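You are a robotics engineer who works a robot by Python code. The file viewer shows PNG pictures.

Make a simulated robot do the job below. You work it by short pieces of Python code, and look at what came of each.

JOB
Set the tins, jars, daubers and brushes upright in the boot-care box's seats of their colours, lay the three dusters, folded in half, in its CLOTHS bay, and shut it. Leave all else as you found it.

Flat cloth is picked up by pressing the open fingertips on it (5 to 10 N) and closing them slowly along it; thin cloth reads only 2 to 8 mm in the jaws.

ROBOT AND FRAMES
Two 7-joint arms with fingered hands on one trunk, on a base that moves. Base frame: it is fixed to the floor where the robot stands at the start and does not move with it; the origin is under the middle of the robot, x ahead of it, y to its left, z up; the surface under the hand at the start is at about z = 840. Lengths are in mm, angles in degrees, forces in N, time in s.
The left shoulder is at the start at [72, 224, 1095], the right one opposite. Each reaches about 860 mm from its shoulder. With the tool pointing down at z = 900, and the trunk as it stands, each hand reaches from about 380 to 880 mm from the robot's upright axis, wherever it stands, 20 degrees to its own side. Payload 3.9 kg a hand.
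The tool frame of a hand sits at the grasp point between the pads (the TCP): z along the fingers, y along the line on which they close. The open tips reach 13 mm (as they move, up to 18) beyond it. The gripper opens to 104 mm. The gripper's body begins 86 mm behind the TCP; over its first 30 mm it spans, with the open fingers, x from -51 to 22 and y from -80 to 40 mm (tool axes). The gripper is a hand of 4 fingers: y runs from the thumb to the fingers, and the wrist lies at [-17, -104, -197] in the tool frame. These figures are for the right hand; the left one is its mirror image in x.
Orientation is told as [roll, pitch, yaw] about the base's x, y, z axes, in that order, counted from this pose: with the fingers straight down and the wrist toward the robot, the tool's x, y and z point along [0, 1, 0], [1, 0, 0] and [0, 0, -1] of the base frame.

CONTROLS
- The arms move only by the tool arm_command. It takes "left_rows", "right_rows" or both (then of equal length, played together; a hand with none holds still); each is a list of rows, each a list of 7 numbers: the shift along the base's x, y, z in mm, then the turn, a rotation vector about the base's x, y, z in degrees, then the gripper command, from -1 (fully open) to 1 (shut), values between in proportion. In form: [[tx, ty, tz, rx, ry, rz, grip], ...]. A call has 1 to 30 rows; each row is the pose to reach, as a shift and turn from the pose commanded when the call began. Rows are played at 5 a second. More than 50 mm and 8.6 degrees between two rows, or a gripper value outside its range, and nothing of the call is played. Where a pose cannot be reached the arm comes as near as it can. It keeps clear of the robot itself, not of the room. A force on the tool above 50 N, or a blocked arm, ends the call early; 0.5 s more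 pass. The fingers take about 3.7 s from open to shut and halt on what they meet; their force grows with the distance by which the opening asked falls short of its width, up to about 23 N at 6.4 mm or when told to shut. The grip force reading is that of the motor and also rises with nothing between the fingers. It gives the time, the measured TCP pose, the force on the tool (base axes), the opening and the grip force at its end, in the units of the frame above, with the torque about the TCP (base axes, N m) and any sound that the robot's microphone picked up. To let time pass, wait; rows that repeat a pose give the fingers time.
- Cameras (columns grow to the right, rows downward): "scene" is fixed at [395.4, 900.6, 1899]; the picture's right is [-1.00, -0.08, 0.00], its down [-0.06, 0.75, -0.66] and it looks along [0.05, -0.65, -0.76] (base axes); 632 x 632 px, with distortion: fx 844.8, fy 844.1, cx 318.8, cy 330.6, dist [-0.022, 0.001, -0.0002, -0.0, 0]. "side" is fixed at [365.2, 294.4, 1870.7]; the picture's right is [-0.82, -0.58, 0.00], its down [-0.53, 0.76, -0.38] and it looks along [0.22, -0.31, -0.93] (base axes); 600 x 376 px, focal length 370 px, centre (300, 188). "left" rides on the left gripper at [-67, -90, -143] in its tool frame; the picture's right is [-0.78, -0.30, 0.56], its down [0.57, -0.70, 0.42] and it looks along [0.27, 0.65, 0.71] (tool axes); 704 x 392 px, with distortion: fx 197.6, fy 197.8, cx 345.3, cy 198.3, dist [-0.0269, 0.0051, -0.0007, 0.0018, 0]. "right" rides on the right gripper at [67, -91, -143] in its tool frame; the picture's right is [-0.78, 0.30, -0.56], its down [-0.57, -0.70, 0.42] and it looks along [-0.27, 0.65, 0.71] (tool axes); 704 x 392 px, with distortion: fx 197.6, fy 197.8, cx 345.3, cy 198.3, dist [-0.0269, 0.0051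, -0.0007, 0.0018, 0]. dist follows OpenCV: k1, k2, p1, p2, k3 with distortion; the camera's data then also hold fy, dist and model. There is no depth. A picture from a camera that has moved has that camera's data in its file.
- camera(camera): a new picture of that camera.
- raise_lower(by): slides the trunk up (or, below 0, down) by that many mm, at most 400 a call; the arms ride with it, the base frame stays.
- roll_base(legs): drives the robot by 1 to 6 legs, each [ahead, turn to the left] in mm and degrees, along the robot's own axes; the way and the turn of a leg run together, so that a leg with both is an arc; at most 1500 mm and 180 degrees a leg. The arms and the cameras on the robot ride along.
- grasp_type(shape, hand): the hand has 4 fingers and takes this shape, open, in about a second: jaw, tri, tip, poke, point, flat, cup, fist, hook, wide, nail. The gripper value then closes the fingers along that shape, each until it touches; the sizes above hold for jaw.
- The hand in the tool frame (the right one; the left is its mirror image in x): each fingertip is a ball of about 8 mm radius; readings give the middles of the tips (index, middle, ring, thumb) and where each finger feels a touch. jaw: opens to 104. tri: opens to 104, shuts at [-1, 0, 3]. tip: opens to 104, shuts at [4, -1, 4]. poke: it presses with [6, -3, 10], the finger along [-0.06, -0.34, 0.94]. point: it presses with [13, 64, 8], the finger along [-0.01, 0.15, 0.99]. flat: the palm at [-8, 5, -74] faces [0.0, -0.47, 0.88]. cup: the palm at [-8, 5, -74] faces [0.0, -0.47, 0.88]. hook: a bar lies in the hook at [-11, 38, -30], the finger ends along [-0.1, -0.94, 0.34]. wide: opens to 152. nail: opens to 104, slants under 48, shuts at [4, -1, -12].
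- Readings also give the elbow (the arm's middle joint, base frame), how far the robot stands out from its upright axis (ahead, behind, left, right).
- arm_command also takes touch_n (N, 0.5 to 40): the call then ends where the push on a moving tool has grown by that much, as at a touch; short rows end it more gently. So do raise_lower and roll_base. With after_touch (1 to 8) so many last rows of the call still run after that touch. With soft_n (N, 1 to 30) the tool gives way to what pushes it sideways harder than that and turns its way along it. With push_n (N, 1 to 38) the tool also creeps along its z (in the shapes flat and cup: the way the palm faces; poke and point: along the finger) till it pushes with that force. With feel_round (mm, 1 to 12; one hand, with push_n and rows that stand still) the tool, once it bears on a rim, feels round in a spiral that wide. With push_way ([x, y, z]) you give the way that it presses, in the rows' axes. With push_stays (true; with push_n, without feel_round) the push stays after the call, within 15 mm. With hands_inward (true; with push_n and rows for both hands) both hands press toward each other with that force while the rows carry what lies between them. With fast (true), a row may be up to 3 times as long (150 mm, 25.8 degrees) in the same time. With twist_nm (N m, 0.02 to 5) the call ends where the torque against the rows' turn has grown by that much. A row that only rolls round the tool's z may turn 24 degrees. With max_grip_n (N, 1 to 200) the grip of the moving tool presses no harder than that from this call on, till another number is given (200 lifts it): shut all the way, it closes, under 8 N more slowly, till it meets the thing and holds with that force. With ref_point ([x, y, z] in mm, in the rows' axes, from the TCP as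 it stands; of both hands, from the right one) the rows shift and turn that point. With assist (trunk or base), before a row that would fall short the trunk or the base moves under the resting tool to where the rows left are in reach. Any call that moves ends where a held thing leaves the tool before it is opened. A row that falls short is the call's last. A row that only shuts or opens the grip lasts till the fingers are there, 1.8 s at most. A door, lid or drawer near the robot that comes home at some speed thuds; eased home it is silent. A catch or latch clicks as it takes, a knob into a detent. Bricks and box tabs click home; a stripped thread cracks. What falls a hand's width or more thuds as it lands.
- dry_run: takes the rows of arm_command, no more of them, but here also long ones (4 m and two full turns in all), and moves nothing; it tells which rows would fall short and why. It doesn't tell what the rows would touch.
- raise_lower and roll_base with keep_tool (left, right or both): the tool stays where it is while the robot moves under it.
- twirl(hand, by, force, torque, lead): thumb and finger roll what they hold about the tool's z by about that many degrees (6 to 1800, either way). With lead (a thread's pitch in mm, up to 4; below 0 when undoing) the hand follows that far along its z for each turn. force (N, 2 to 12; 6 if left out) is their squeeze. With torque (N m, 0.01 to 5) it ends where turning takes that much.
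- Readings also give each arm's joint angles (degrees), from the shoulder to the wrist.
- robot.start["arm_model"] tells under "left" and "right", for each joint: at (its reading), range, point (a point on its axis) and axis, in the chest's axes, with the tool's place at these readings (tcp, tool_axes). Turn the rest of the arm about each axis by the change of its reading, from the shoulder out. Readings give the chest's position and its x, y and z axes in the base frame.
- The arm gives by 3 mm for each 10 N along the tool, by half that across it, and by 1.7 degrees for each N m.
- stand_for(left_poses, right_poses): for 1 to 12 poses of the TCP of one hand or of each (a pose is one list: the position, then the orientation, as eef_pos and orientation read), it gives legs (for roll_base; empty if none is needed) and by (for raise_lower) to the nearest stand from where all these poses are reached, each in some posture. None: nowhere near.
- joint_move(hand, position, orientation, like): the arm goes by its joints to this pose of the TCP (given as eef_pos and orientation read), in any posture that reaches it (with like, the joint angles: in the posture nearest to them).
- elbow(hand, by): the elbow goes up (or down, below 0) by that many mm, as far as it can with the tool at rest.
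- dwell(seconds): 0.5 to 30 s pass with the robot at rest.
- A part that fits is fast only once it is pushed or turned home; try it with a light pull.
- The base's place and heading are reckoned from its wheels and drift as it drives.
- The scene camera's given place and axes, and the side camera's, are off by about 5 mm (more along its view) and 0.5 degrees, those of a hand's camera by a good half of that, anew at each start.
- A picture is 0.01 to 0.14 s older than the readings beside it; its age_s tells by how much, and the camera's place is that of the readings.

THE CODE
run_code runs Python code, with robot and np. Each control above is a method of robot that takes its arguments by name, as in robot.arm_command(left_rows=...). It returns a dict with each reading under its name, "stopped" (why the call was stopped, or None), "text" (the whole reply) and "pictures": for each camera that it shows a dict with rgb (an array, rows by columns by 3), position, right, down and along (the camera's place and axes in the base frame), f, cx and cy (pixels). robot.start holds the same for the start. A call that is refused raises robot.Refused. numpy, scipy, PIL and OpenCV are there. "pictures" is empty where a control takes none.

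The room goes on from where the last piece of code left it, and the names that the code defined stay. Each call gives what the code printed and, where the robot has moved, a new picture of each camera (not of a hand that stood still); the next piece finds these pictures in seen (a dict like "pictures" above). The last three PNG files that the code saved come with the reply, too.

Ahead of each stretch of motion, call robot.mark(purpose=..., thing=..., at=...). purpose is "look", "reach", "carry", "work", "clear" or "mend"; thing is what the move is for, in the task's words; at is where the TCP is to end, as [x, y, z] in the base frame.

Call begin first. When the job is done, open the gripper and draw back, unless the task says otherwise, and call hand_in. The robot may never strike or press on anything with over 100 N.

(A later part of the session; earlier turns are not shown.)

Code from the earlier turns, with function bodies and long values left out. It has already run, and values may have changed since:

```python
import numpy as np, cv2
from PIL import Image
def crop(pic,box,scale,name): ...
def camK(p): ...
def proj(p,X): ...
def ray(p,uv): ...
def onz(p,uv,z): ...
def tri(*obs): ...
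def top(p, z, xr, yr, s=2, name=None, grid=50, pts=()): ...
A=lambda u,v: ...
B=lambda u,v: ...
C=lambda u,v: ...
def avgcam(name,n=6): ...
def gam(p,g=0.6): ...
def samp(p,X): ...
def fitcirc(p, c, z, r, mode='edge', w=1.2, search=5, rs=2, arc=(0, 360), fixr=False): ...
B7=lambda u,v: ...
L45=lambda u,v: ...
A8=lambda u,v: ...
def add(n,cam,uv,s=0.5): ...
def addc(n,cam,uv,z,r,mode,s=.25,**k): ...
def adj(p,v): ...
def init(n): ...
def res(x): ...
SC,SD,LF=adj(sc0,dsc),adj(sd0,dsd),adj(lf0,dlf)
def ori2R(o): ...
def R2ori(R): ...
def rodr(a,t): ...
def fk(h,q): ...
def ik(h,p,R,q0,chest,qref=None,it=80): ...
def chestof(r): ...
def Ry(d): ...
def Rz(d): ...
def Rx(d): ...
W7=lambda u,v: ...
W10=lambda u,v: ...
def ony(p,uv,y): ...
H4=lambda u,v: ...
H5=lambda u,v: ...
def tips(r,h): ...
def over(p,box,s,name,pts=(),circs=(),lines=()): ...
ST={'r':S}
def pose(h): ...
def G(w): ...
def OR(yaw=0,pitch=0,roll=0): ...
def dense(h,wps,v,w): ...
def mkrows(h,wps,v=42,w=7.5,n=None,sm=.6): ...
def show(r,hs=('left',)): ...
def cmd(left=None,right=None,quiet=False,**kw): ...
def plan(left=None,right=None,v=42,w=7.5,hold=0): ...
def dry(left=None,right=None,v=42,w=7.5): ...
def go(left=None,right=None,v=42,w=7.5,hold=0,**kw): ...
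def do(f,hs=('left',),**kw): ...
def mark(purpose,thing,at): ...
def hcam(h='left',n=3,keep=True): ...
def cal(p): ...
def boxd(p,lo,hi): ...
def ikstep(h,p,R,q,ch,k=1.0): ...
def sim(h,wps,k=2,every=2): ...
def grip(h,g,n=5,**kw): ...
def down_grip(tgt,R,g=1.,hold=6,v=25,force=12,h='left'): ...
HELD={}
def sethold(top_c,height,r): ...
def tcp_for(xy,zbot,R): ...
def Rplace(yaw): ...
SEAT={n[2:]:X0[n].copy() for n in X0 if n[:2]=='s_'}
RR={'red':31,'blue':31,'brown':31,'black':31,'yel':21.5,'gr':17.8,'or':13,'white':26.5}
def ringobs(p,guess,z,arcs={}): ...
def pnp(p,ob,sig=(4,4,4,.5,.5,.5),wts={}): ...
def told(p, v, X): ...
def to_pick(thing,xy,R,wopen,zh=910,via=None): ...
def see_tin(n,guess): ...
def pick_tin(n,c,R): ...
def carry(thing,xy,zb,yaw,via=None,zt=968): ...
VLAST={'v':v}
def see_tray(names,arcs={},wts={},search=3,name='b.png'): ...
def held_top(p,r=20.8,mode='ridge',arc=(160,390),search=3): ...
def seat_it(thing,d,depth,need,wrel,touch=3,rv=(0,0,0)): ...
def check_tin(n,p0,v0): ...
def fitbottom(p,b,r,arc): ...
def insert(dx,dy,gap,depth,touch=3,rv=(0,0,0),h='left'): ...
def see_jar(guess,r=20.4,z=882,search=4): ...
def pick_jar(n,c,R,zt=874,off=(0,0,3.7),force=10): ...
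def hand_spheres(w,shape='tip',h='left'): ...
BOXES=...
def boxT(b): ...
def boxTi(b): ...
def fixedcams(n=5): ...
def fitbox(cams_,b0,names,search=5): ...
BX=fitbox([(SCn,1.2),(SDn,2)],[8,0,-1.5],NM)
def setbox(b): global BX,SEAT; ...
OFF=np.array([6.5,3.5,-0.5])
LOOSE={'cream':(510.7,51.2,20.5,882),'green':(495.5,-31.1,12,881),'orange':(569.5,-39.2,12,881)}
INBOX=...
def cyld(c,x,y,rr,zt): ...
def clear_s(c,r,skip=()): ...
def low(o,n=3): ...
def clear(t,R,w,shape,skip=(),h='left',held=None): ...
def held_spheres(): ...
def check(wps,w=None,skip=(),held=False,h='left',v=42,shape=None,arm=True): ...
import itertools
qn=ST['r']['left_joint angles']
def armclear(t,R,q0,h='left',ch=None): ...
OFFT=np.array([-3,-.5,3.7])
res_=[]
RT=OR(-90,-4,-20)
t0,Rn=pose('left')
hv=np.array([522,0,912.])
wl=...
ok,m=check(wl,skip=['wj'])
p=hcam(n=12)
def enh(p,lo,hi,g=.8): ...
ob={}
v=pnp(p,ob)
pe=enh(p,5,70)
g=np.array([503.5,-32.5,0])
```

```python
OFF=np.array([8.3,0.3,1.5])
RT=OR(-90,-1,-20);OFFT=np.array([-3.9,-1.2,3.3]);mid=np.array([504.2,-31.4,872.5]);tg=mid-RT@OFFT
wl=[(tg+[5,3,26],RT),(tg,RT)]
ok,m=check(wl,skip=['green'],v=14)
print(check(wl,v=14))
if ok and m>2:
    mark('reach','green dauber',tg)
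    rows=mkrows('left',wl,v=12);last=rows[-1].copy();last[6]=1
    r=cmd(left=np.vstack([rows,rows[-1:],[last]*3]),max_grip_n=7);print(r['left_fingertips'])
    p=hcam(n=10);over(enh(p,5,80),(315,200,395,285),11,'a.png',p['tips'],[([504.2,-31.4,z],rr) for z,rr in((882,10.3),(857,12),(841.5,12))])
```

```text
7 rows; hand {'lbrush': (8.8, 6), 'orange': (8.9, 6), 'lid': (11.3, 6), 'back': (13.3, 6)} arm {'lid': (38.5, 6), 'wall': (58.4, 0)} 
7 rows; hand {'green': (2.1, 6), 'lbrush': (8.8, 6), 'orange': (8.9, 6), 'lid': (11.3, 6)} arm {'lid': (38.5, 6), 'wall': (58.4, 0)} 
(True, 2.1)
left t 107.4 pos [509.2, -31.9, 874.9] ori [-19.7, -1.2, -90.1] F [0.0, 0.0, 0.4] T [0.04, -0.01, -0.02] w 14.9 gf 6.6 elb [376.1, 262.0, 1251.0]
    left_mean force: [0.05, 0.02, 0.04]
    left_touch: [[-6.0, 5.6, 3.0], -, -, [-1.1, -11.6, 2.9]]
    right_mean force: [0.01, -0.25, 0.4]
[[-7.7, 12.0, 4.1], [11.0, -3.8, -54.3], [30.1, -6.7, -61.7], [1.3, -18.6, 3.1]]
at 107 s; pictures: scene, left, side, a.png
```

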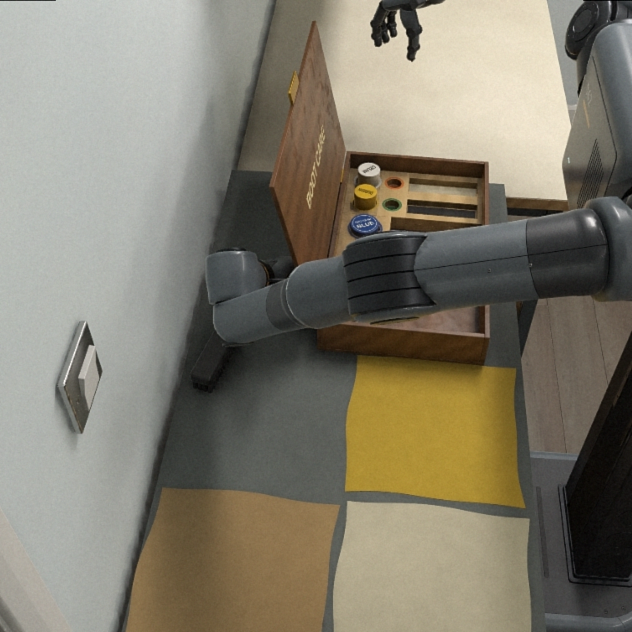

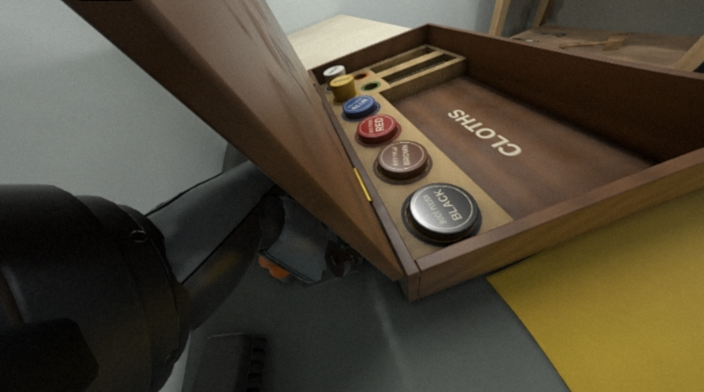

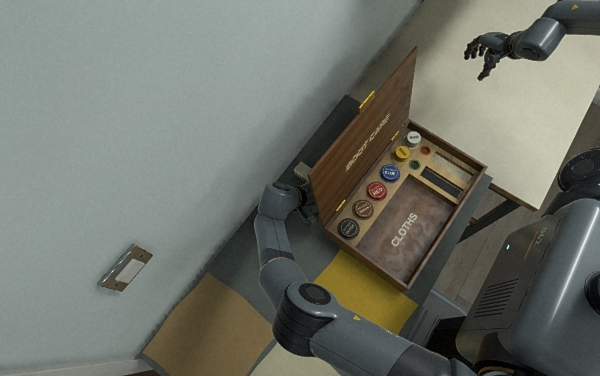

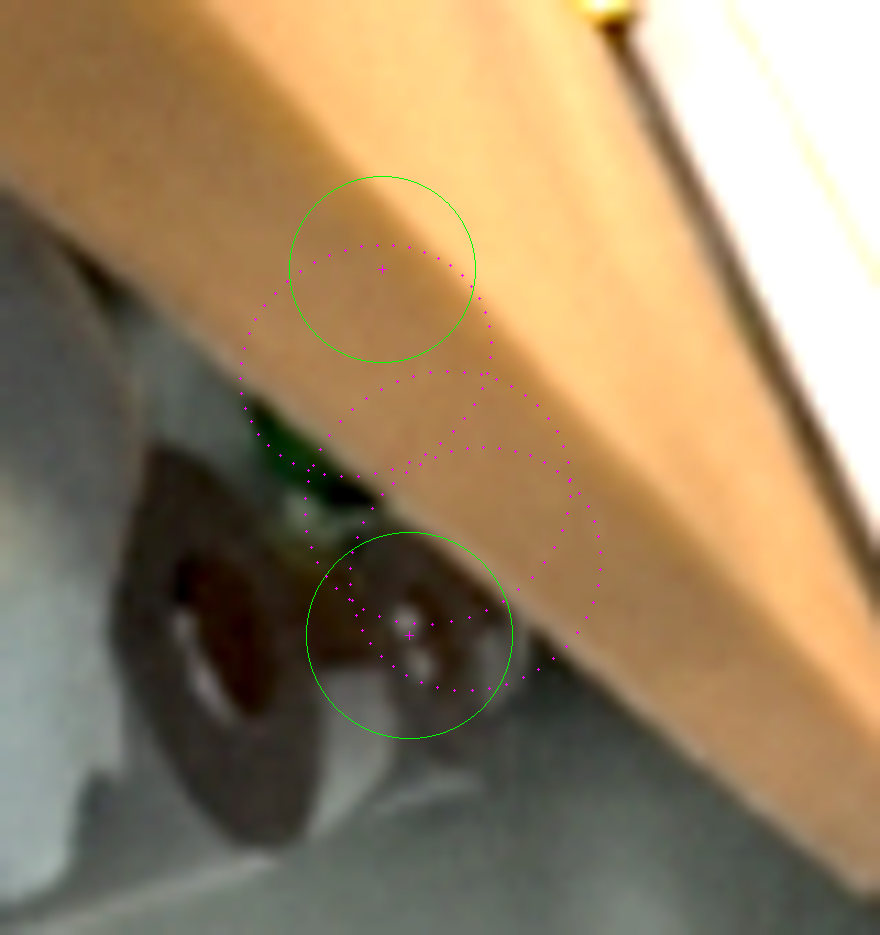

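```python
t0,Rn=pose('left');del LOOSE['green']
sethold(t0+Rn@[-3.5,-3,3]+[0,0,9.6],40.5,12)
Rp=Rplace(-38);tg=tcp_for(SEAT['gr'][:2]+[6,4.5],888,Rp)
wl=[(t0+[8,8,22],None,None,20),([528,50,925],None),([505,125,952],Rplace(-82)),([415,135,975],Rplace(-65)),([360,20,978],Rplace(-52)),([355,-230,972],Rplace(-40)),(tg+[-6,10,36],Rp),(tg,Rp,None,22)]
ok,m=check(wl,w=15,held=True,skip=['table'])
if ok and m>3:
    mark('carry','green dauber',tg);go(wl)
    VLAST['v']=np.array([-5.5,-3.7,-1,-.2,.4,0])
    p=hcam();t,R=pose('left');tc=t+R@HELD['top']
    over(gam(p),(290,170,450,330),6,'a.png',[],[(tc,10.3),(tc-[0,0,40.5],12),(told(p,VLAST['v'],SEAT['gr']),17.8),(told(p,VLAST['v'],SEAT['or']),13)])
```

```text
in hand top [-6.7 -2.8 -6. ]
22 rows; hand {'lid': (8.9, 4), 'orange': (9.1, 0), 'lbrush': (11.3, 0), 'tray': (12.9, 21)} arm {'lid': (39.9, 0), 'wall': (55.9, 3)} 
left t 112.3 pos [373.5, -292.7, 920.4] ori [-19.8, -1.2, -38.4] F [-0.1, 0.3, -0.2] T [-0.04, -0.02, -0.01] w 14.8 gf 6.7 elb [362.0, 117.2, 1309.1]
    left_touch: [[-6.9, 6.3, 3.4], -, -, [-2.1, -11.5, 3.2]]
at 112 s; pictures: scene, left, side, a.png
```

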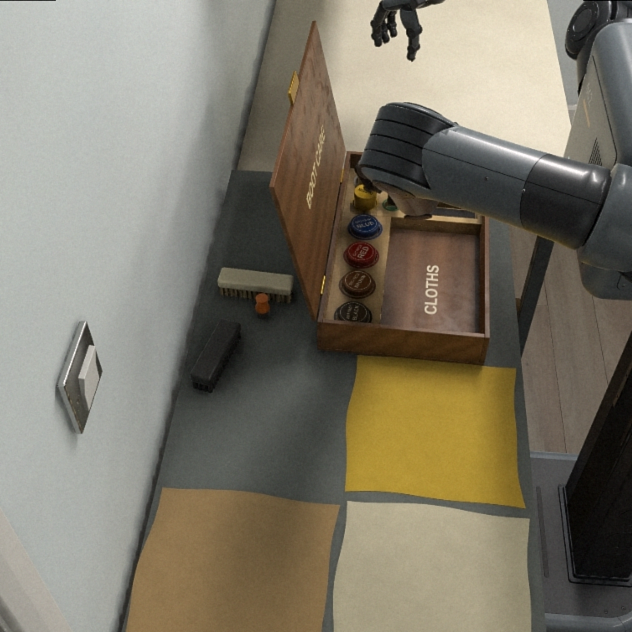

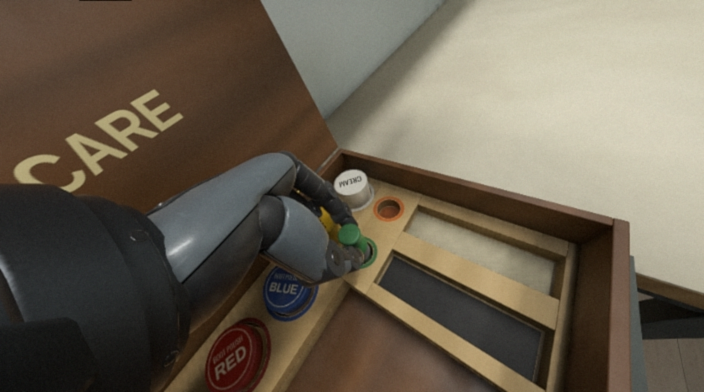

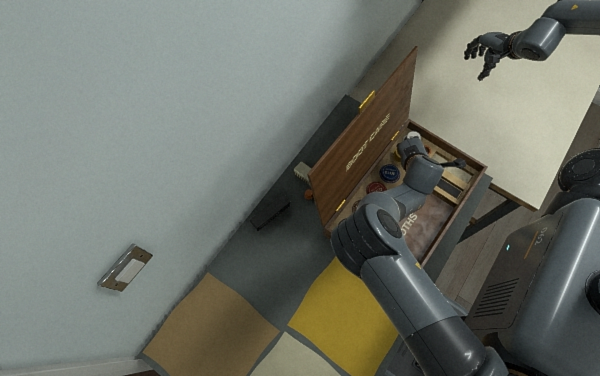

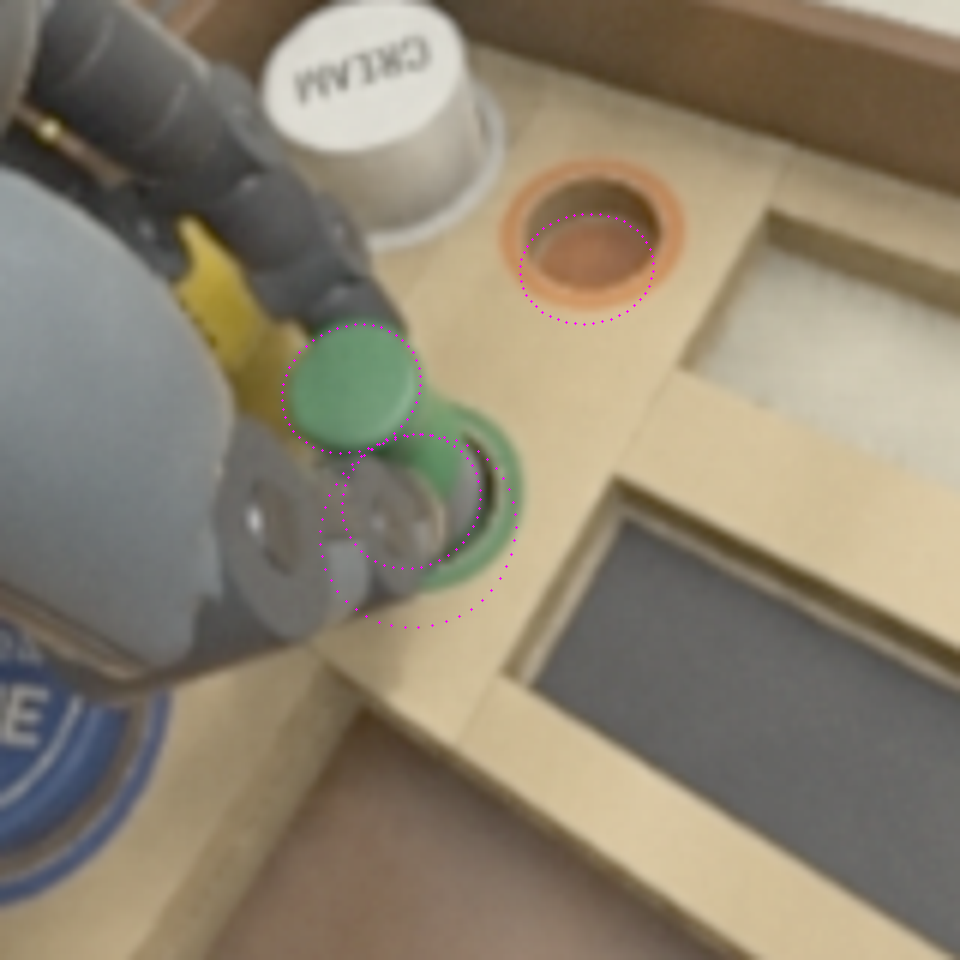

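```python
RR['or']=17.8
VLAST['v']=np.array([-7,2,-1,-.2,.4,0])
p,v=see_tray(['or','gr','red','blue','white'],{'gr':(170,300),'red':(120,260),'blue':(150,230),'white':(170,250)},wts={'gr':.4,'red':.5},search=4)
print(told(p,v,SEAT['gr']))
pe=p;tc2=fitcirc(p,tc,tc[2],10.3,'edge',w=.7,search=2,rs=0)[::2];print(tc,tc2)
b=tc-40.5*(R@HELD['up']);print(b,fitbottom(p,b,12,(170,270)))
top(gam(adj(p,v)),873.6,(180,450),(-410,-130),4,'b.png',grid=20,pts=[(*SEAT[n][:2],RR[n]) for n in RR]+[boxT(BX)([x,y,0])[:2] for x in(203.5,331) for y in(-282,-320.5,-344,-382.5)])
over(gam(p),(325,210,395,280),12,'a.png',[],[(tc,10.3),(b,12),(b+[0,0,15],12),(told(p,v,SEAT['gr']),17.8),(told(p,v,SEAT['gr']),13)])
```

```text
pnp [-6.16, 0.81, -3.81, 0.29, 0.4, -0.26] res [ 0.4  0.4 -0.6 -0.2  0.1  0.4  0.3 -0.9 -0.   0. ]
or [ 0.2 -0.1  0.3] 6.4
gr [-0.2  0.3  0. ] 9.1
red [ 0.5 -0.   0. ] 6.1
blue [0.2 0.6 0. ] 7.9
white [0.5 0.2 0. ] 6.3
pnp [-6.28, 0.25, -3.8, 0.36, 0.42, -0.15] res [ 0.2  0.6 -0.5 -0.6 -0.   0.4  0.4 -0.6  0.5 -0.1]
[ 371.1 -299.3  878.4]
[ 368.5 -294.2  928.3] (array([ 368.3, -295.3,    9.8]), np.float64(6.640260696411133))
[ 368.5 -294.3  887.8] (array([ 366.7, -296.9,   12. ]), np.float64(9.3))
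at 112 s; pictures: b.png, a.png
```

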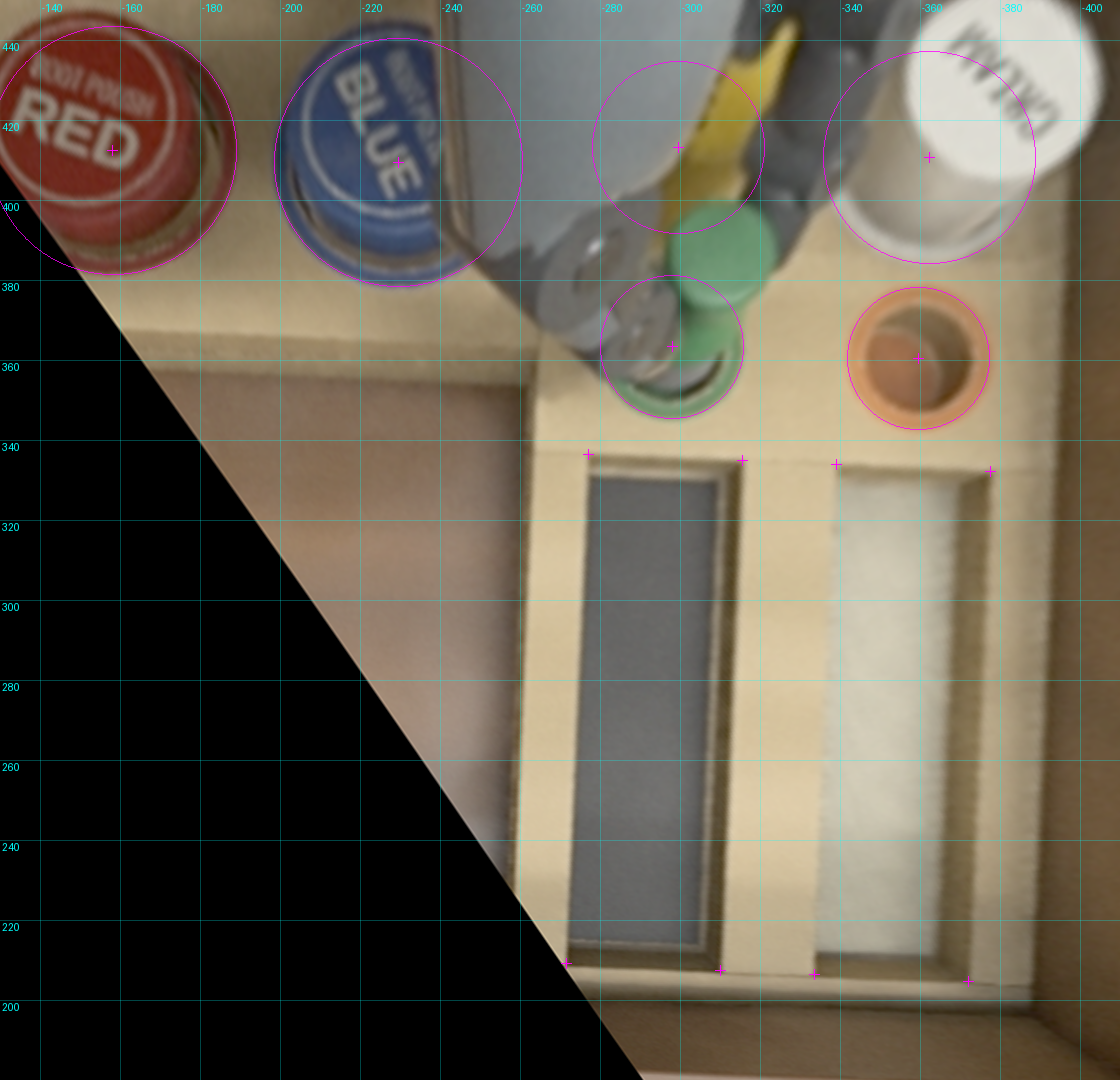

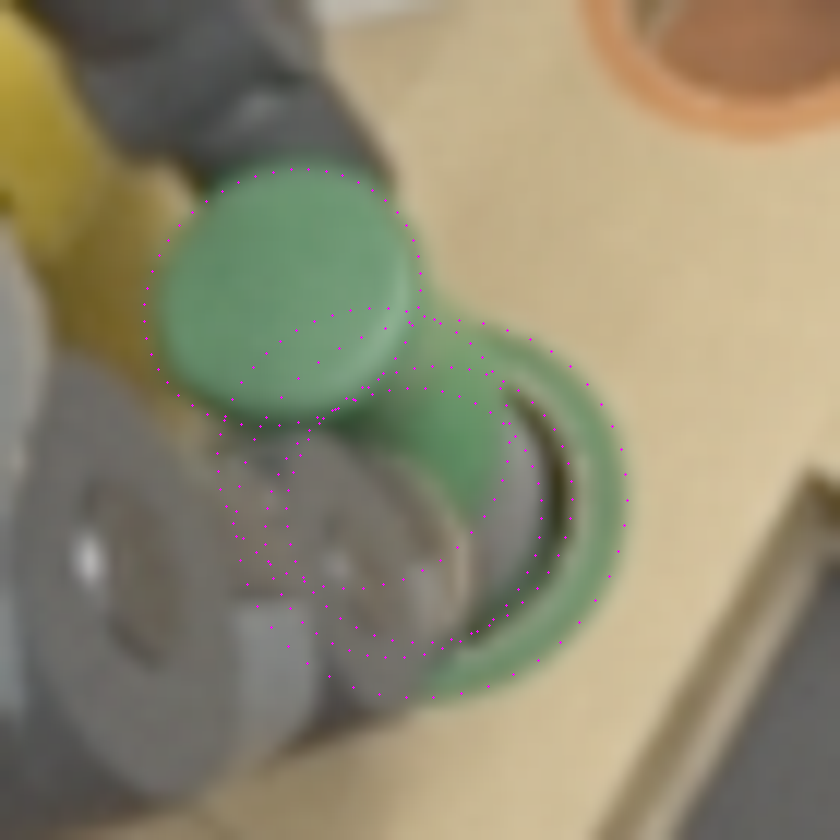

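```python
X=told(p,v,SEAT['gr']);d=X-np.array([368.5,-294.8,887.8])
ok=seat_it('green dauber',d,12.5,6,26,touch=2)
p2=hcam();over(gam(p2),(290,170,450,330),5,'a.png',[],[(X+[0,0,26.5],10.3)])
```

```text
left t 114.7 pos [376.7, -297.1, 898.5] ori [-19.8, -1.2, -38.3] F [-0.4, 0.2, 0.1] T [-0.01, -0.05, 0.02] w 14.8 gf 7.3 elb [362.1, 113.2, 1286.1]
    left_touch: [[-6.9, 5.9, 3.4], -, -, [-1.9, -11.9, 3.2]]
moved [  3.2  -4.4 -21.9] into seat 12.5
left t 116.4 pos [376.7, -296.9, 899.7] ori [-19.8, -1.2, -38.3] F [-0.2, 0.0, 0.0] T [0.0, -0.04, 0.0] w 25.3 gf 0.1 elb [361.9, 114.0, 1286.9]
at 116 s; pictures: scene, left, side, a.png
```

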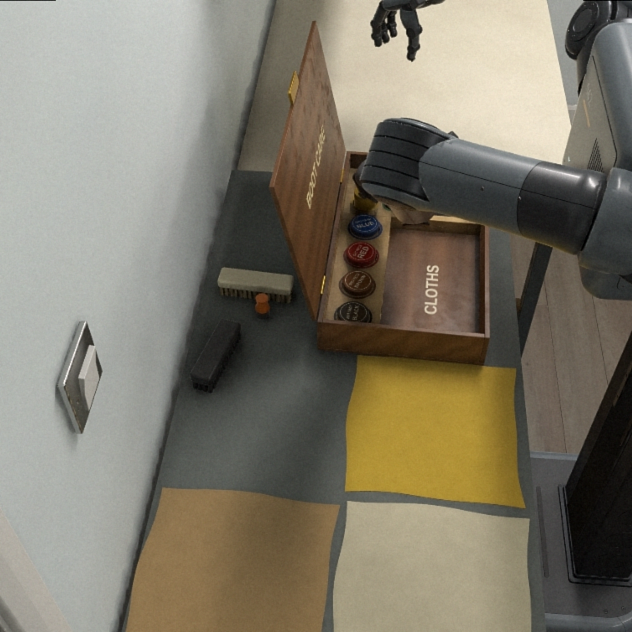

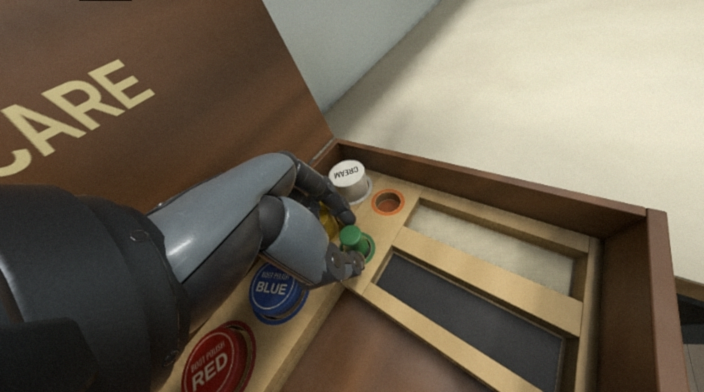

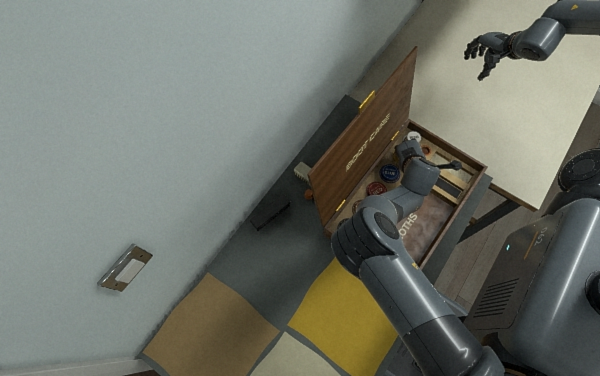

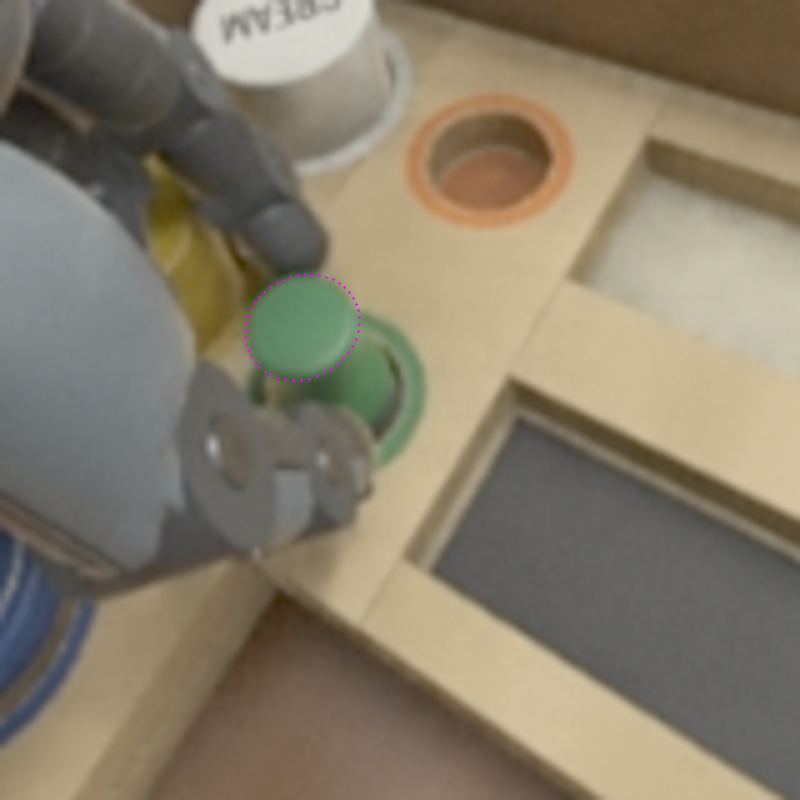

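```python
INBOX['gd']=(358.7,-301.7,11,900)
OFF=np.array([7.5,0.,2.])
SCn,SDn=fixedcams(6)
def rect(x,y,a,z,L=126,W=35):
    return np.array([[-L/2,-W/2,0],[L/2,-W/2,0],[L/2,W/2,0],[-L/2,W/2,0],[-L/2,-W/2,0]])@Rz(a).T+[x,y,z]
im=Image.new('RGB',(1400,980))
over(gam(SCn,.5),(180,255,320,395),8,'a.png',lines=[rect(585,-77,-3.5,872),rect(585,-77,-3.5,860),rect(629.5,75,75.3,872),rect(629.5,75,75.3,860)])
qn=ST['r']['left_joint angles']
for dx in(10,15,20):
  for pit,rol in((-6,0),(-6,-6)):
    R=OR(-93.5,pit,rol);mid=np.array([585+dx,-77-dx*.06,872-6.5])+OFF;t=mid-R@[0,-1,3.5]
    print(dx,pit,rol,clear(t,R,48,'tri',['lbrush']),armclear(t,R,[70,20,-30,70,110,-70,-50]))
BOXES['lb']=([204,-381,859],[330,-346,891.6])
for pit,rol in itertools.product((0,-5,-10),(0,-10,-20)):
    out=[]
    for y in(-25,-30,-35,-40,-50):
        R=OR(y,pit,rol);t=SEAT['or']+OFF+[0,0,31-10]-R@OFFT;out.append((y,low(clear(t,R,24,'tip'),1)))
    R=OR(-90,pit,rol);t=np.array([569.5,-39.2,871])+OFF-R@OFFT
    print(pit,rol,out,'pick',low(clear(t,R,32,'tip',['orange','lbrush']),1))
del BOXES['lb']
```

```text
10 -6 0 {'lid': 2.1, 'orange': 4.9, 'table': 14.3} ({'lid': 24.0}, array([ 55.,  14., -49.,  59.,  86., -62., -59.]), np.float64(0.0))
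10 -6 -6 {'orange': 6.6, 'wall': 12.7, 'table': 14.3} ({'wall': 12.8}, array([ 59.,   9., -46.,  46.,  89., -68., -63.]), np.float64(0.0))
15 -6 0 {'lid': 6.4, 'orange': 9.8, 'table': 14.3} ({'lid': 24.7}, array([ 56.,  13., -49.,  56.,  86., -63., -60.]), np.float64(0.0))
15 -6 -6 {'wall': 7.7, 'orange': 11.6, 'table': 14.3} ({'wall': 7.8}, array([ 61.,   7., -45.,  42.,  89., -69., -65.]), np.float64(0.0))
20 -6 0 {'lid': 10.9, 'table': 14.3, 'orange': 14.8} ({'wall': 23.6}, array([ 57.,  12., -48.,  54.,  86., -63., -62.]), np.float64(0.0))
20 -6 -6 {'wall': 2.7, 'table': 14.3, 'orange': 16.6} ({'wall': 2.8}, array([ 63.,   5., -43.,  37.,  89., -69., -67.]), np.float64(0.0))
0 0 [(-25, {'wj': 2.7}), (-30, {'right': 3.7}), (-35, {'right': 1.6}), (-40, {'right': -0.3}), (-50, {'right': -3.5})] pick {'lid': 5.7}
0 -10 [(-25, {'wj': 1.5}), (-30, {'wj': 3.6}), (-35, {'right': 4.2}), (-40, {'right': 2.2}), (-50, {'right': -1.4})] pick {'lid': 10.6}
0 -20 [(-25, {'wj': 0.4}), (-30, {'wj': 2.3}), (-35, {'wj': 4.3}), (-40, {'wj': 1.9}), (-50, {'wj': 0.6})] pick {'wall': -4.6}
-5 0 [(-25, {'lb': 3.1}), (-30, {'lb': 4.0}), (-35, {'right': 3.0}), (-40, {'right': 1.3}), (-50, {'right': -1.5})] pick {'lid': 19.0}
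-5 -10 [(-25, {'lb': 3.0}), (-30, {'lb': 4.0}), (-35, {'lb': 5.1}), (-40, {'right': 3.8}), (-50, {'right': 0.8})] pick {'table': 20.1}
-5 -20 [(-25, {'wj': 2.5}), (-30, {'lb': 4.0}), (-35, {'lb': 5.2}), (-40, {'wj': 4.1}), (-50, {'wj': 2.4})] pick {'wall': -4.6}
-10 0 [(-25, {'lb': 1.6}), (-30, {'lb': 2.5}), (-35, {'lb': 3.6}), (-40, {'right': 3.3}), (-50, {'right': 1.0})] pick {'table': 18.8}
-10 -10 [(-25, {'lb': 1.6}), (-30, {'lb': 2.7}), (-35, {'lb': 3.9}), (-40, {'lb': 5.3}), (-50, {'right': 2.6})] pick {'table': 18.2}
-10 -20 [(-25, {'lb': 1.7}), (-30, {'lb': 2.9}), (-35, {'lb': 4.2}), (-40, {'lb': 5.7}), (-50, {'wj': 4.0})] pick {'wall': -4.6}
at 116 s; pictures: a.png
```

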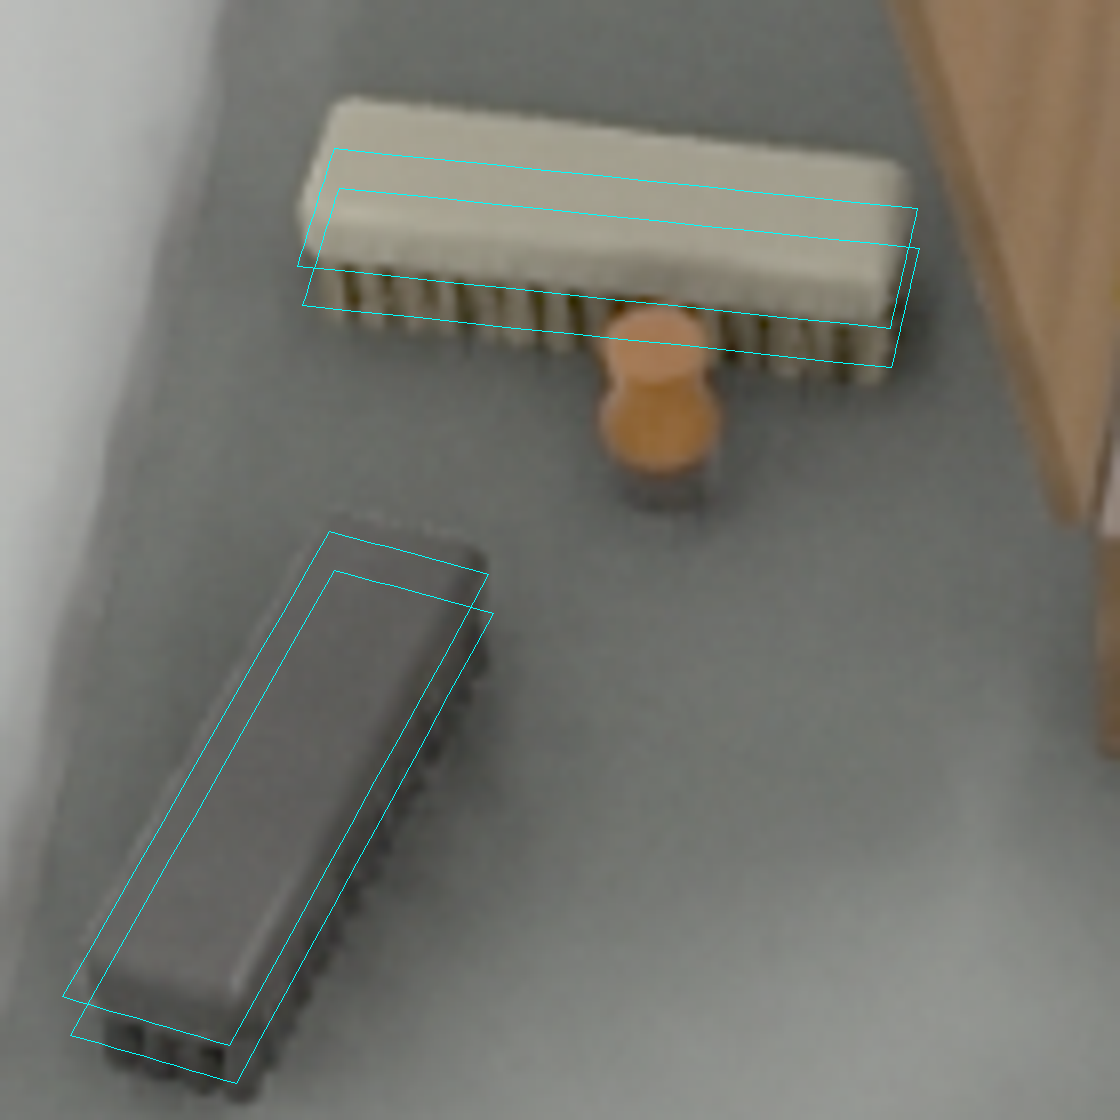

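```python
BRUSH={'bbrush':(629,68,75.8),'lbrush':(586,-91.5,-3.2)}
im=Image.new('RGB',(1500,800))
L_=[rect(*BRUSH[k],z) for k in BRUSH for z in(872,858,840)]
im.paste(over(gam(SCn,.5),(180,255,320,395),5.6,None,lines=L_),(0,0));im.paste(over(gam(LF,.5),(460,0,704,140),2.9,None,lines=L_),(790,0));im.save('a.png')
for pit,rol in((-4,-5),(-4,-10)):
  for y in(-80,-90,-100,-110):
    R=OR(y,pit,rol);t=np.array([569.5,-39.2,871])+OFF-R@OFFT;print(pit,rol,y,clear(t,R,30,'tip',['orange']),armclear(t,R,[70,20,-30,70,110,-70,-50]))
```

```text
-4 -5 -80 {'lbrush': 0.1, 'lid': 5.7, 'table': 20.9} ({'lid': 42.6}, array([ 49.,  26., -53.,  77.,  81., -58., -37.]), np.float64(0.0))
-4 -5 -90 {'lbrush': 0.4, 'lid': 17.5, 'table': 20.9} ({'wall': 45.4}, array([ 52.,  22., -50.,  69.,  87., -65., -50.]), np.float64(0.0))
-4 -5 -100 {'lbrush': 1.2, 'table': 20.9, 'bbrush': 21.6} ({'wall': 25.7}, array([ 55.,  18., -49.,  60.,  91., -72., -63.]), np.float64(0.0))
-4 -5 -110 {'lbrush': 2.8, 'wall': 7.7, 'table': 20.9} ({'wall': 7.7}, array([ 60.,  12., -48.,  48.,  93., -79., -75.]), np.float64(0.0))
-4 -10 -80 {'lbrush': 0.5, 'lid': 8.9, 'table': 20.6} ({'wall': 49.4}, array([ 50.,  23., -50.,  71.,  85., -62., -39.]), np.float64(0.0))
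-4 -10 -90 {'lbrush': 0.8, 'table': 20.6, 'lid': 21.5} ({'wall': 28.3}, array([ 54.,  19., -49.,  61.,  90., -69., -52.]), np.float64(0.0))
-4 -10 -100 {'lbrush': 1.5, 'wall': 8.8, 'table': 20.6} ({'wall': 8.9}, array([ 59.,  13., -47.,  49.,  92., -77., -65.]), np.float64(0.0))
-4 -10 -110 {'wall': -8.2, 'lbrush': 3.0, 'table': 20.6} ({'wall': -8.2}, array([ 67.,   3., -43.,  28.,  91., -85., -82.]), np.float64(0.0))
at 116 s; pictures: a.png
```

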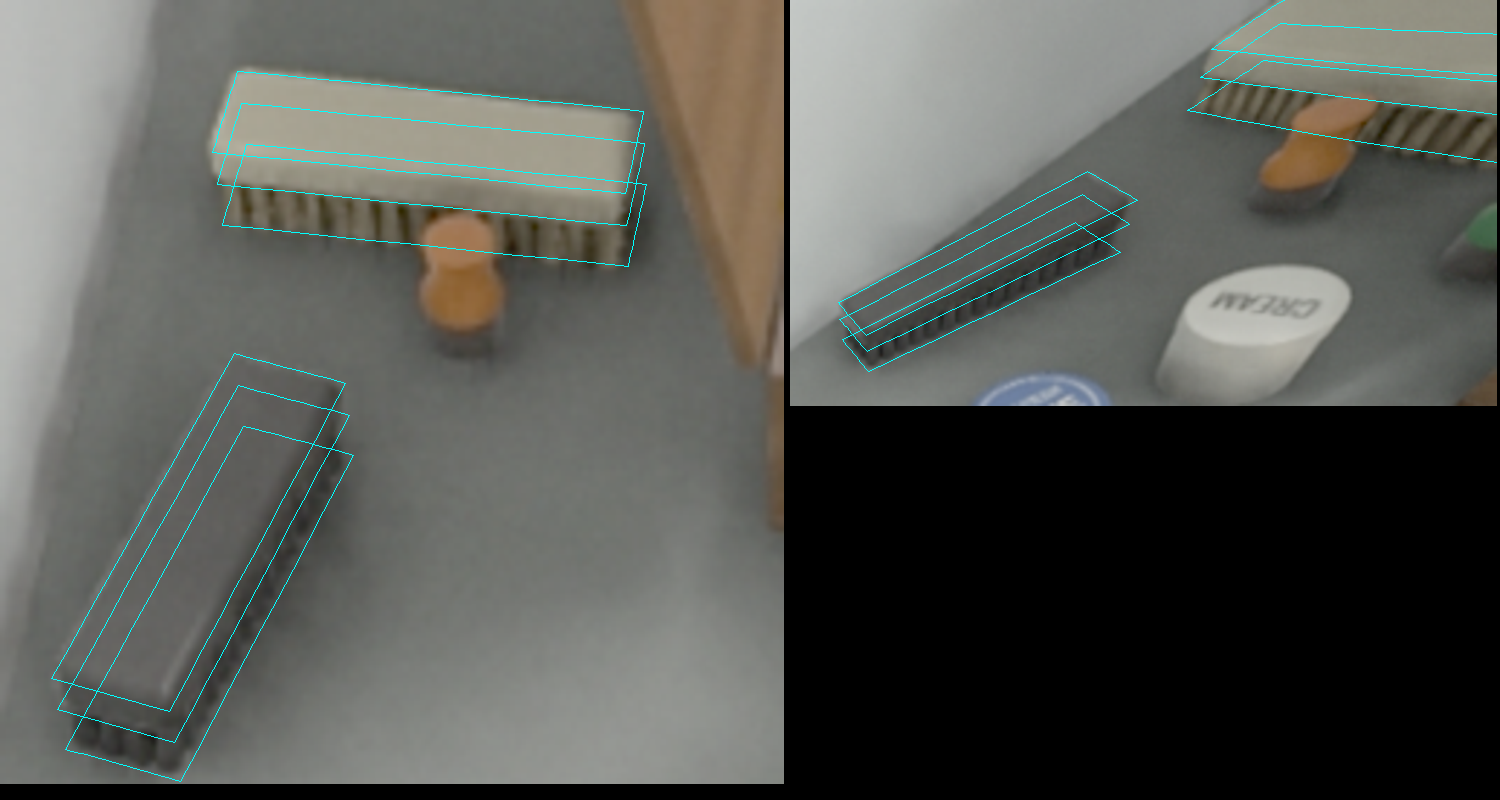

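```python
BRUSH={'bbrush':(629,68,75.8),'lbrush':(587.5,-91.5,-3.2)}
RT=OR(-98,-5,-5);t0,Rn=pose('left');hv=np.array([581,-38,908.])
wl=[(t0+[-3,2,42],None,None,25),([355,-200,970],OR(-45,-3,-15)),([360,50,975],OR(-62,-5,-10),G(29)),([430,140,968],OR(-75,-5,-5)),([560,110,950],OR(-90,-5,-5)),([582,0,935],RT),(hv,RT,None,22)]
ok,m=check(wl,skip=['gd'])
if ok and m>1:
    mark('reach','orange dauber',hv);go(wl);print(ST['r']['left_fingertips'])
    p=hcam(n=8);g=np.array([569.5,-39.2,880.5])+OFF
    c,px,f=fitcirc(enh(p,5,140),g,g[2],10,'edge',w=.8,search=4,rs=0);print(c,f)
    over(gam(p,.5),(320,170,430,290),8,'a.png',p['tips'],[([*c[:2],g[2]-dz],r) for dz,r in((0,10),(25,12),(40.5,12))],[rect(*BRUSH['lbrush'],z,123)+OFF for z in(872,858,840)])
```

```text
23 rows; hand {'yj': (5.0, 0), 'tray2': (14.3, 0), 'orange': (15.0, 22), 'tray': (16.4, 0)} arm {'wall': (28.8, 20), 'lid': (56.8, 22)} 
left t 121.3 pos [580.9, -38.5, 908.4] ori [-5.4, -5.0, -97.7] F [0.0, 0.0, 0.1] T [0.0, -0.02, 0.0] w 28.6 gf 0.0 elb [376.0, 257.0, 1241.9]
[[-9.6, 21.1, 3.6], [11.3, -3.3, -45.8], [29.4, -7.3, -53.6], [0.2, -22.8, 3.1]]
[578.4 -41.8  10.1] 6.353133201599121
at 121 s; pictures: scene, left, side, a.png
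```

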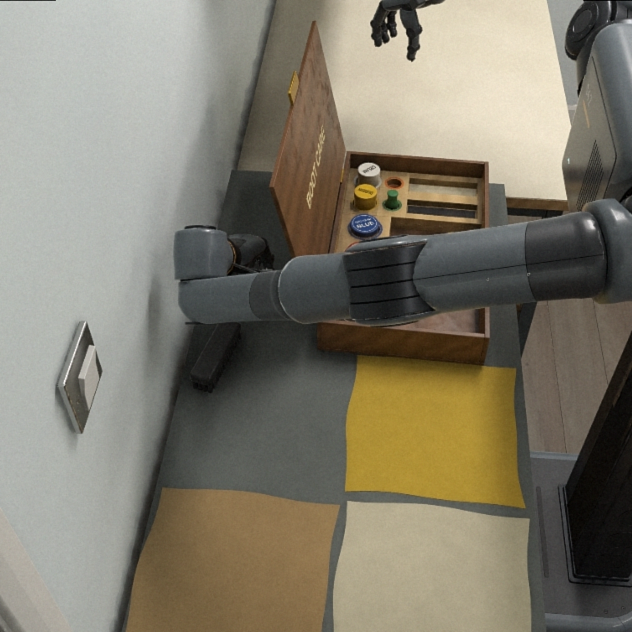

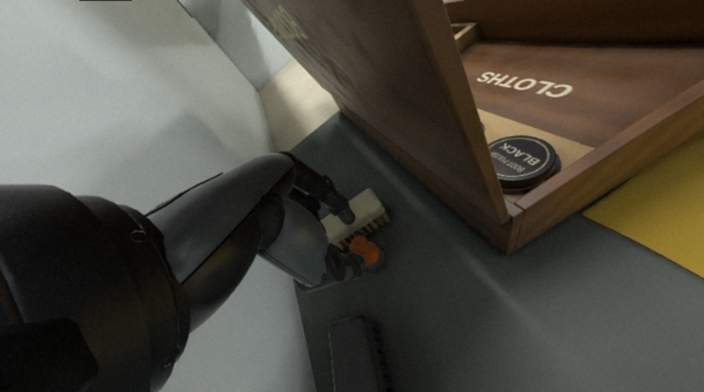

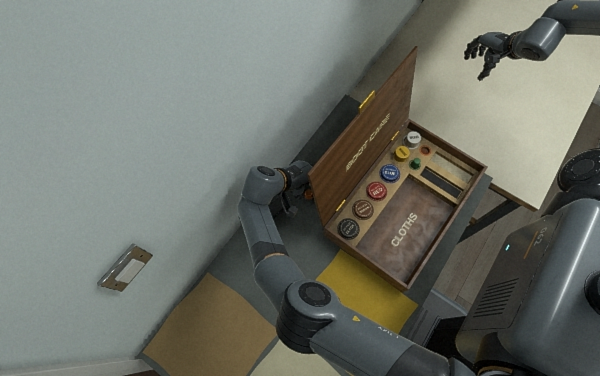

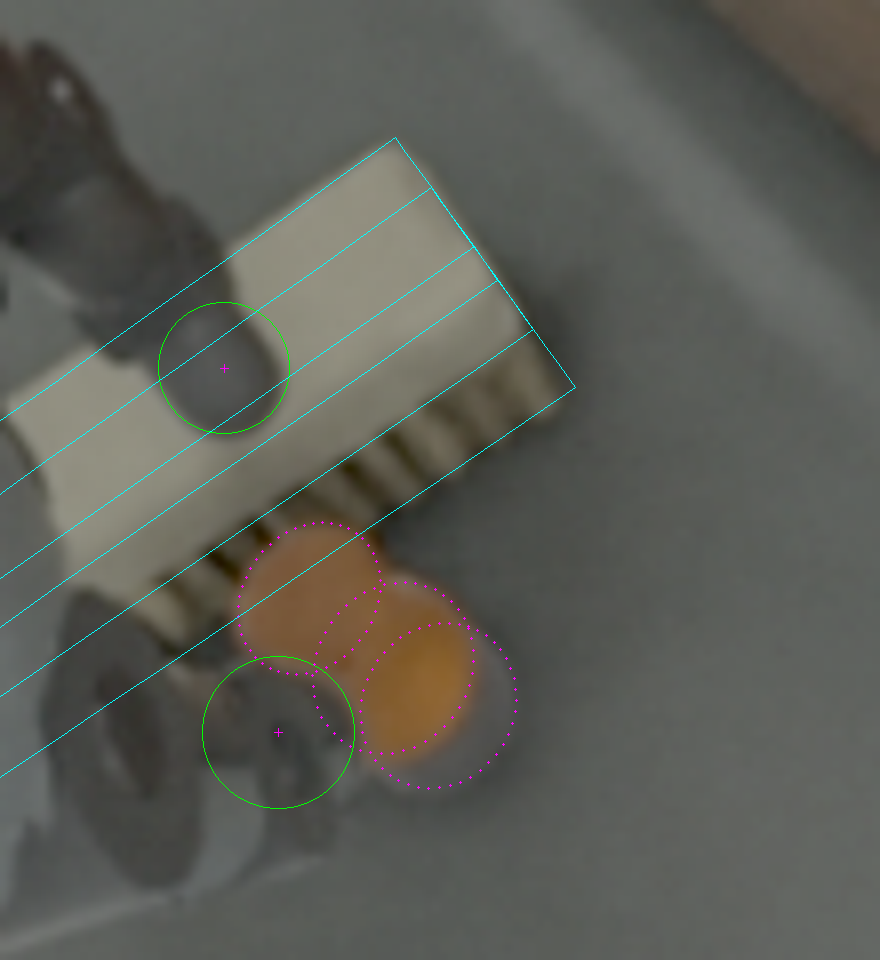

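```python
RT=OR(-98,-4,-5);OFFT=np.array([-4.1,-1.2,3.3]);mid=np.array([578,-41.2,873.5]);tg=mid-RT@OFFT
mark('reach','orange dauber',tg)
rows=mkrows('left',[(tg+[0,0,22],RT),(tg,RT)],v=11);last=rows[-1].copy();last[6]=1
r=cmd(left=np.vstack([rows,rows[-1:],[last]*3]),max_grip_n=7);print(r['left_fingertips'])
p=hcam(n=8);c,px,f=fitcirc(enh(p,5,140),mid,883,10,'edge',w=.8,search=3,rs=0);print(c,f)
over(gam(p,.5),(315,200,395,285),11,'a.png',p['tips'],[([*c[:2],883-dz],r) for dz,r in((0,10),(25,12),(40.5,12))])
```

```text
left t 124.4 pos [582.3, -42.5, 876.5] ori [-4.8, -4.1, -98.0] F [0.5, 0.5, 0.0] T [-0.06, 0.05, -0.02] w 15.5 gf 6.3 elb [372.9, 242.0, 1217.9]
    left_mean force: [0.11, 0.39, 0.39]
    left_touch: [[-7.9, 6.8, 2.6], -, -, [-1.7, -10.1, 2.4]]
    right_mean force: [-0.07, -0.01, 0.52]
[[-7.2, 12.7, 4.4], [10.6, -2.7, -55.5], [29.8, -5.7, -63.9], [0.7, -16.1, 2.2]]
[578.5 -42.   10.7] 5.3439154624938965
at 124 s; pictures: scene, left, side, a.png
```

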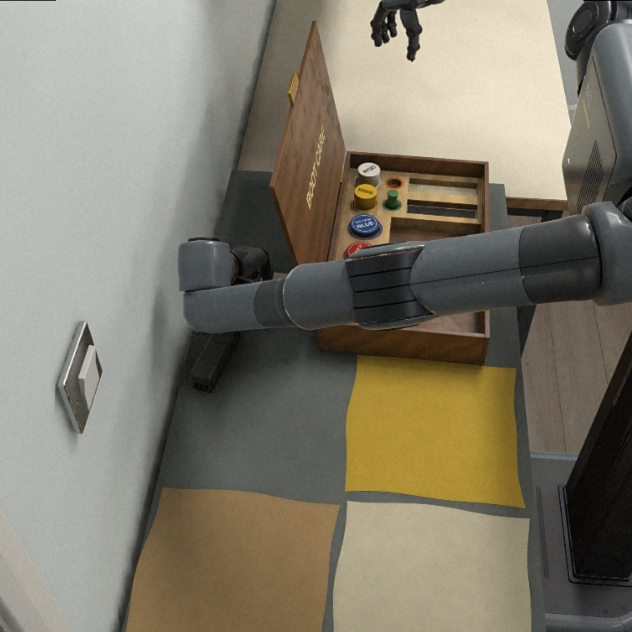

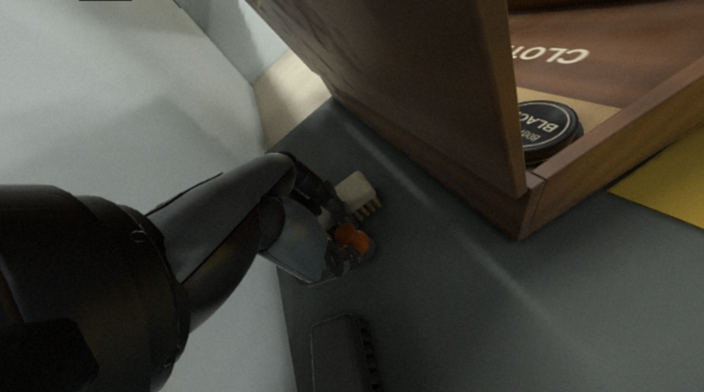

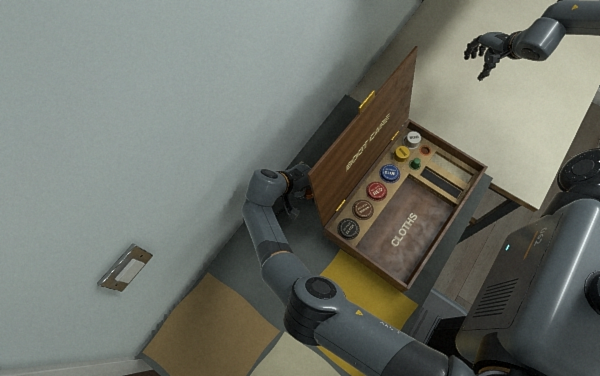

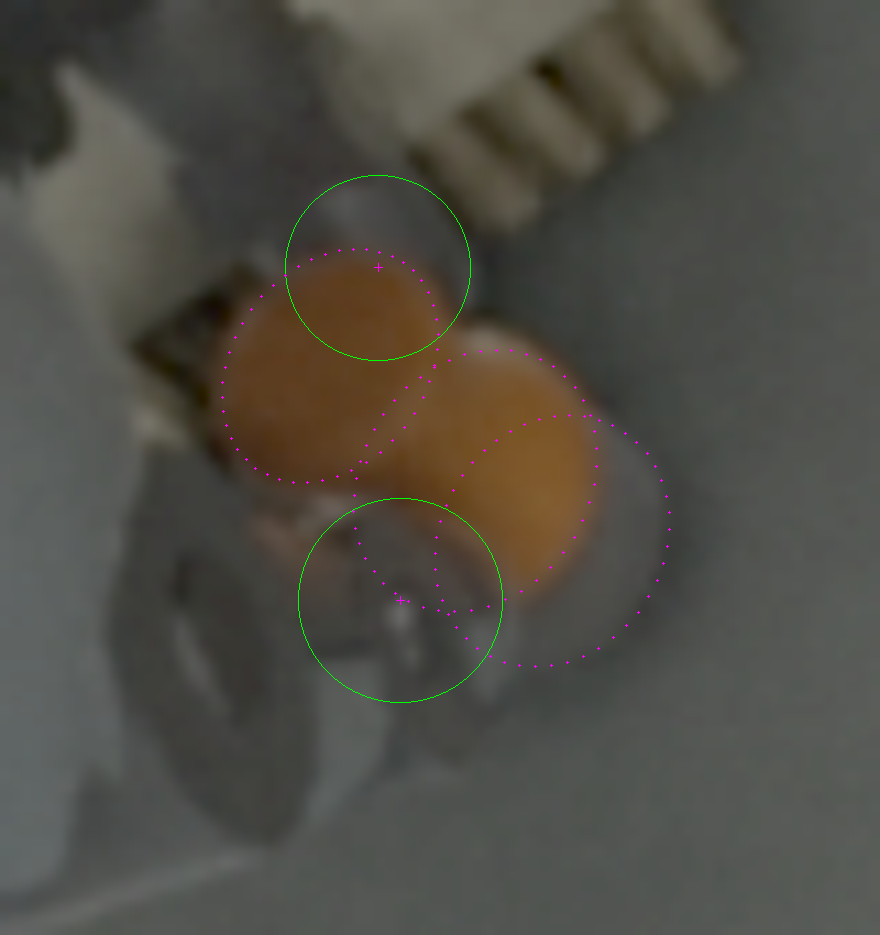

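```python
t0,Rn=pose('left');del LOOSE['orange']
sethold([578.2,-41.8,883],40.5,12)
OFF=np.array([7.5,0.,3.])
Rp=Rplace(-36);tg=tcp_for(SEAT['or'][:2]+[7,-.5],893,Rp)
wl=[(t0+[0,5,35],None,None,22),([578,45,940],Rplace(-92)),([530,135,962],Rplace(-80)),([420,140,975],Rplace(-65)),([355,20,978],Rplace(-52)),([345,-280,975],Rplace(-40)),(tg+[-8,8,36],Rp),(tg,Rp,None,22)]
ok,m=check(wl,w=15,held=True,skip=['table'])
if ok and m>3:
    mark('carry','orange dauber',tg);go(wl)
    VLAST['v']=np.array([-6.3,0.3,-3.8,.36,.42,-.15])
    p=hcam();t,R=pose('left');tc=t+R@HELD['top'];b=tc-40.5*(R@HELD['up'])
    over(gam(p),(290,170,450,330),6,'a.png',[],[(tc,10.3),(b,12),(told(p,VLAST['v'],SEAT['gr']),17.8),(told(p,VLAST['v'],SEAT['or']),17.8)])
```

```text
in hand top [-4.7  0.3 -6.1]
25 rows; hand {'lbrush': (6.0, 0), 'right': (14.3, 24), 'tray': (16.4, 24), 'tray2': (16.4, 24)} arm {'wall': (29.0, 0), 'lid': (55.6, 0)} left hand would fall short: row 22 (row 22: the arm would meet the robot's body; short by 37.0 mm and 2.0 degrees; another posture of the arm reaches the last pose; with assist the robot looks for a place from which the rows are in reach)
at 124 s; pictures: scene, side
```

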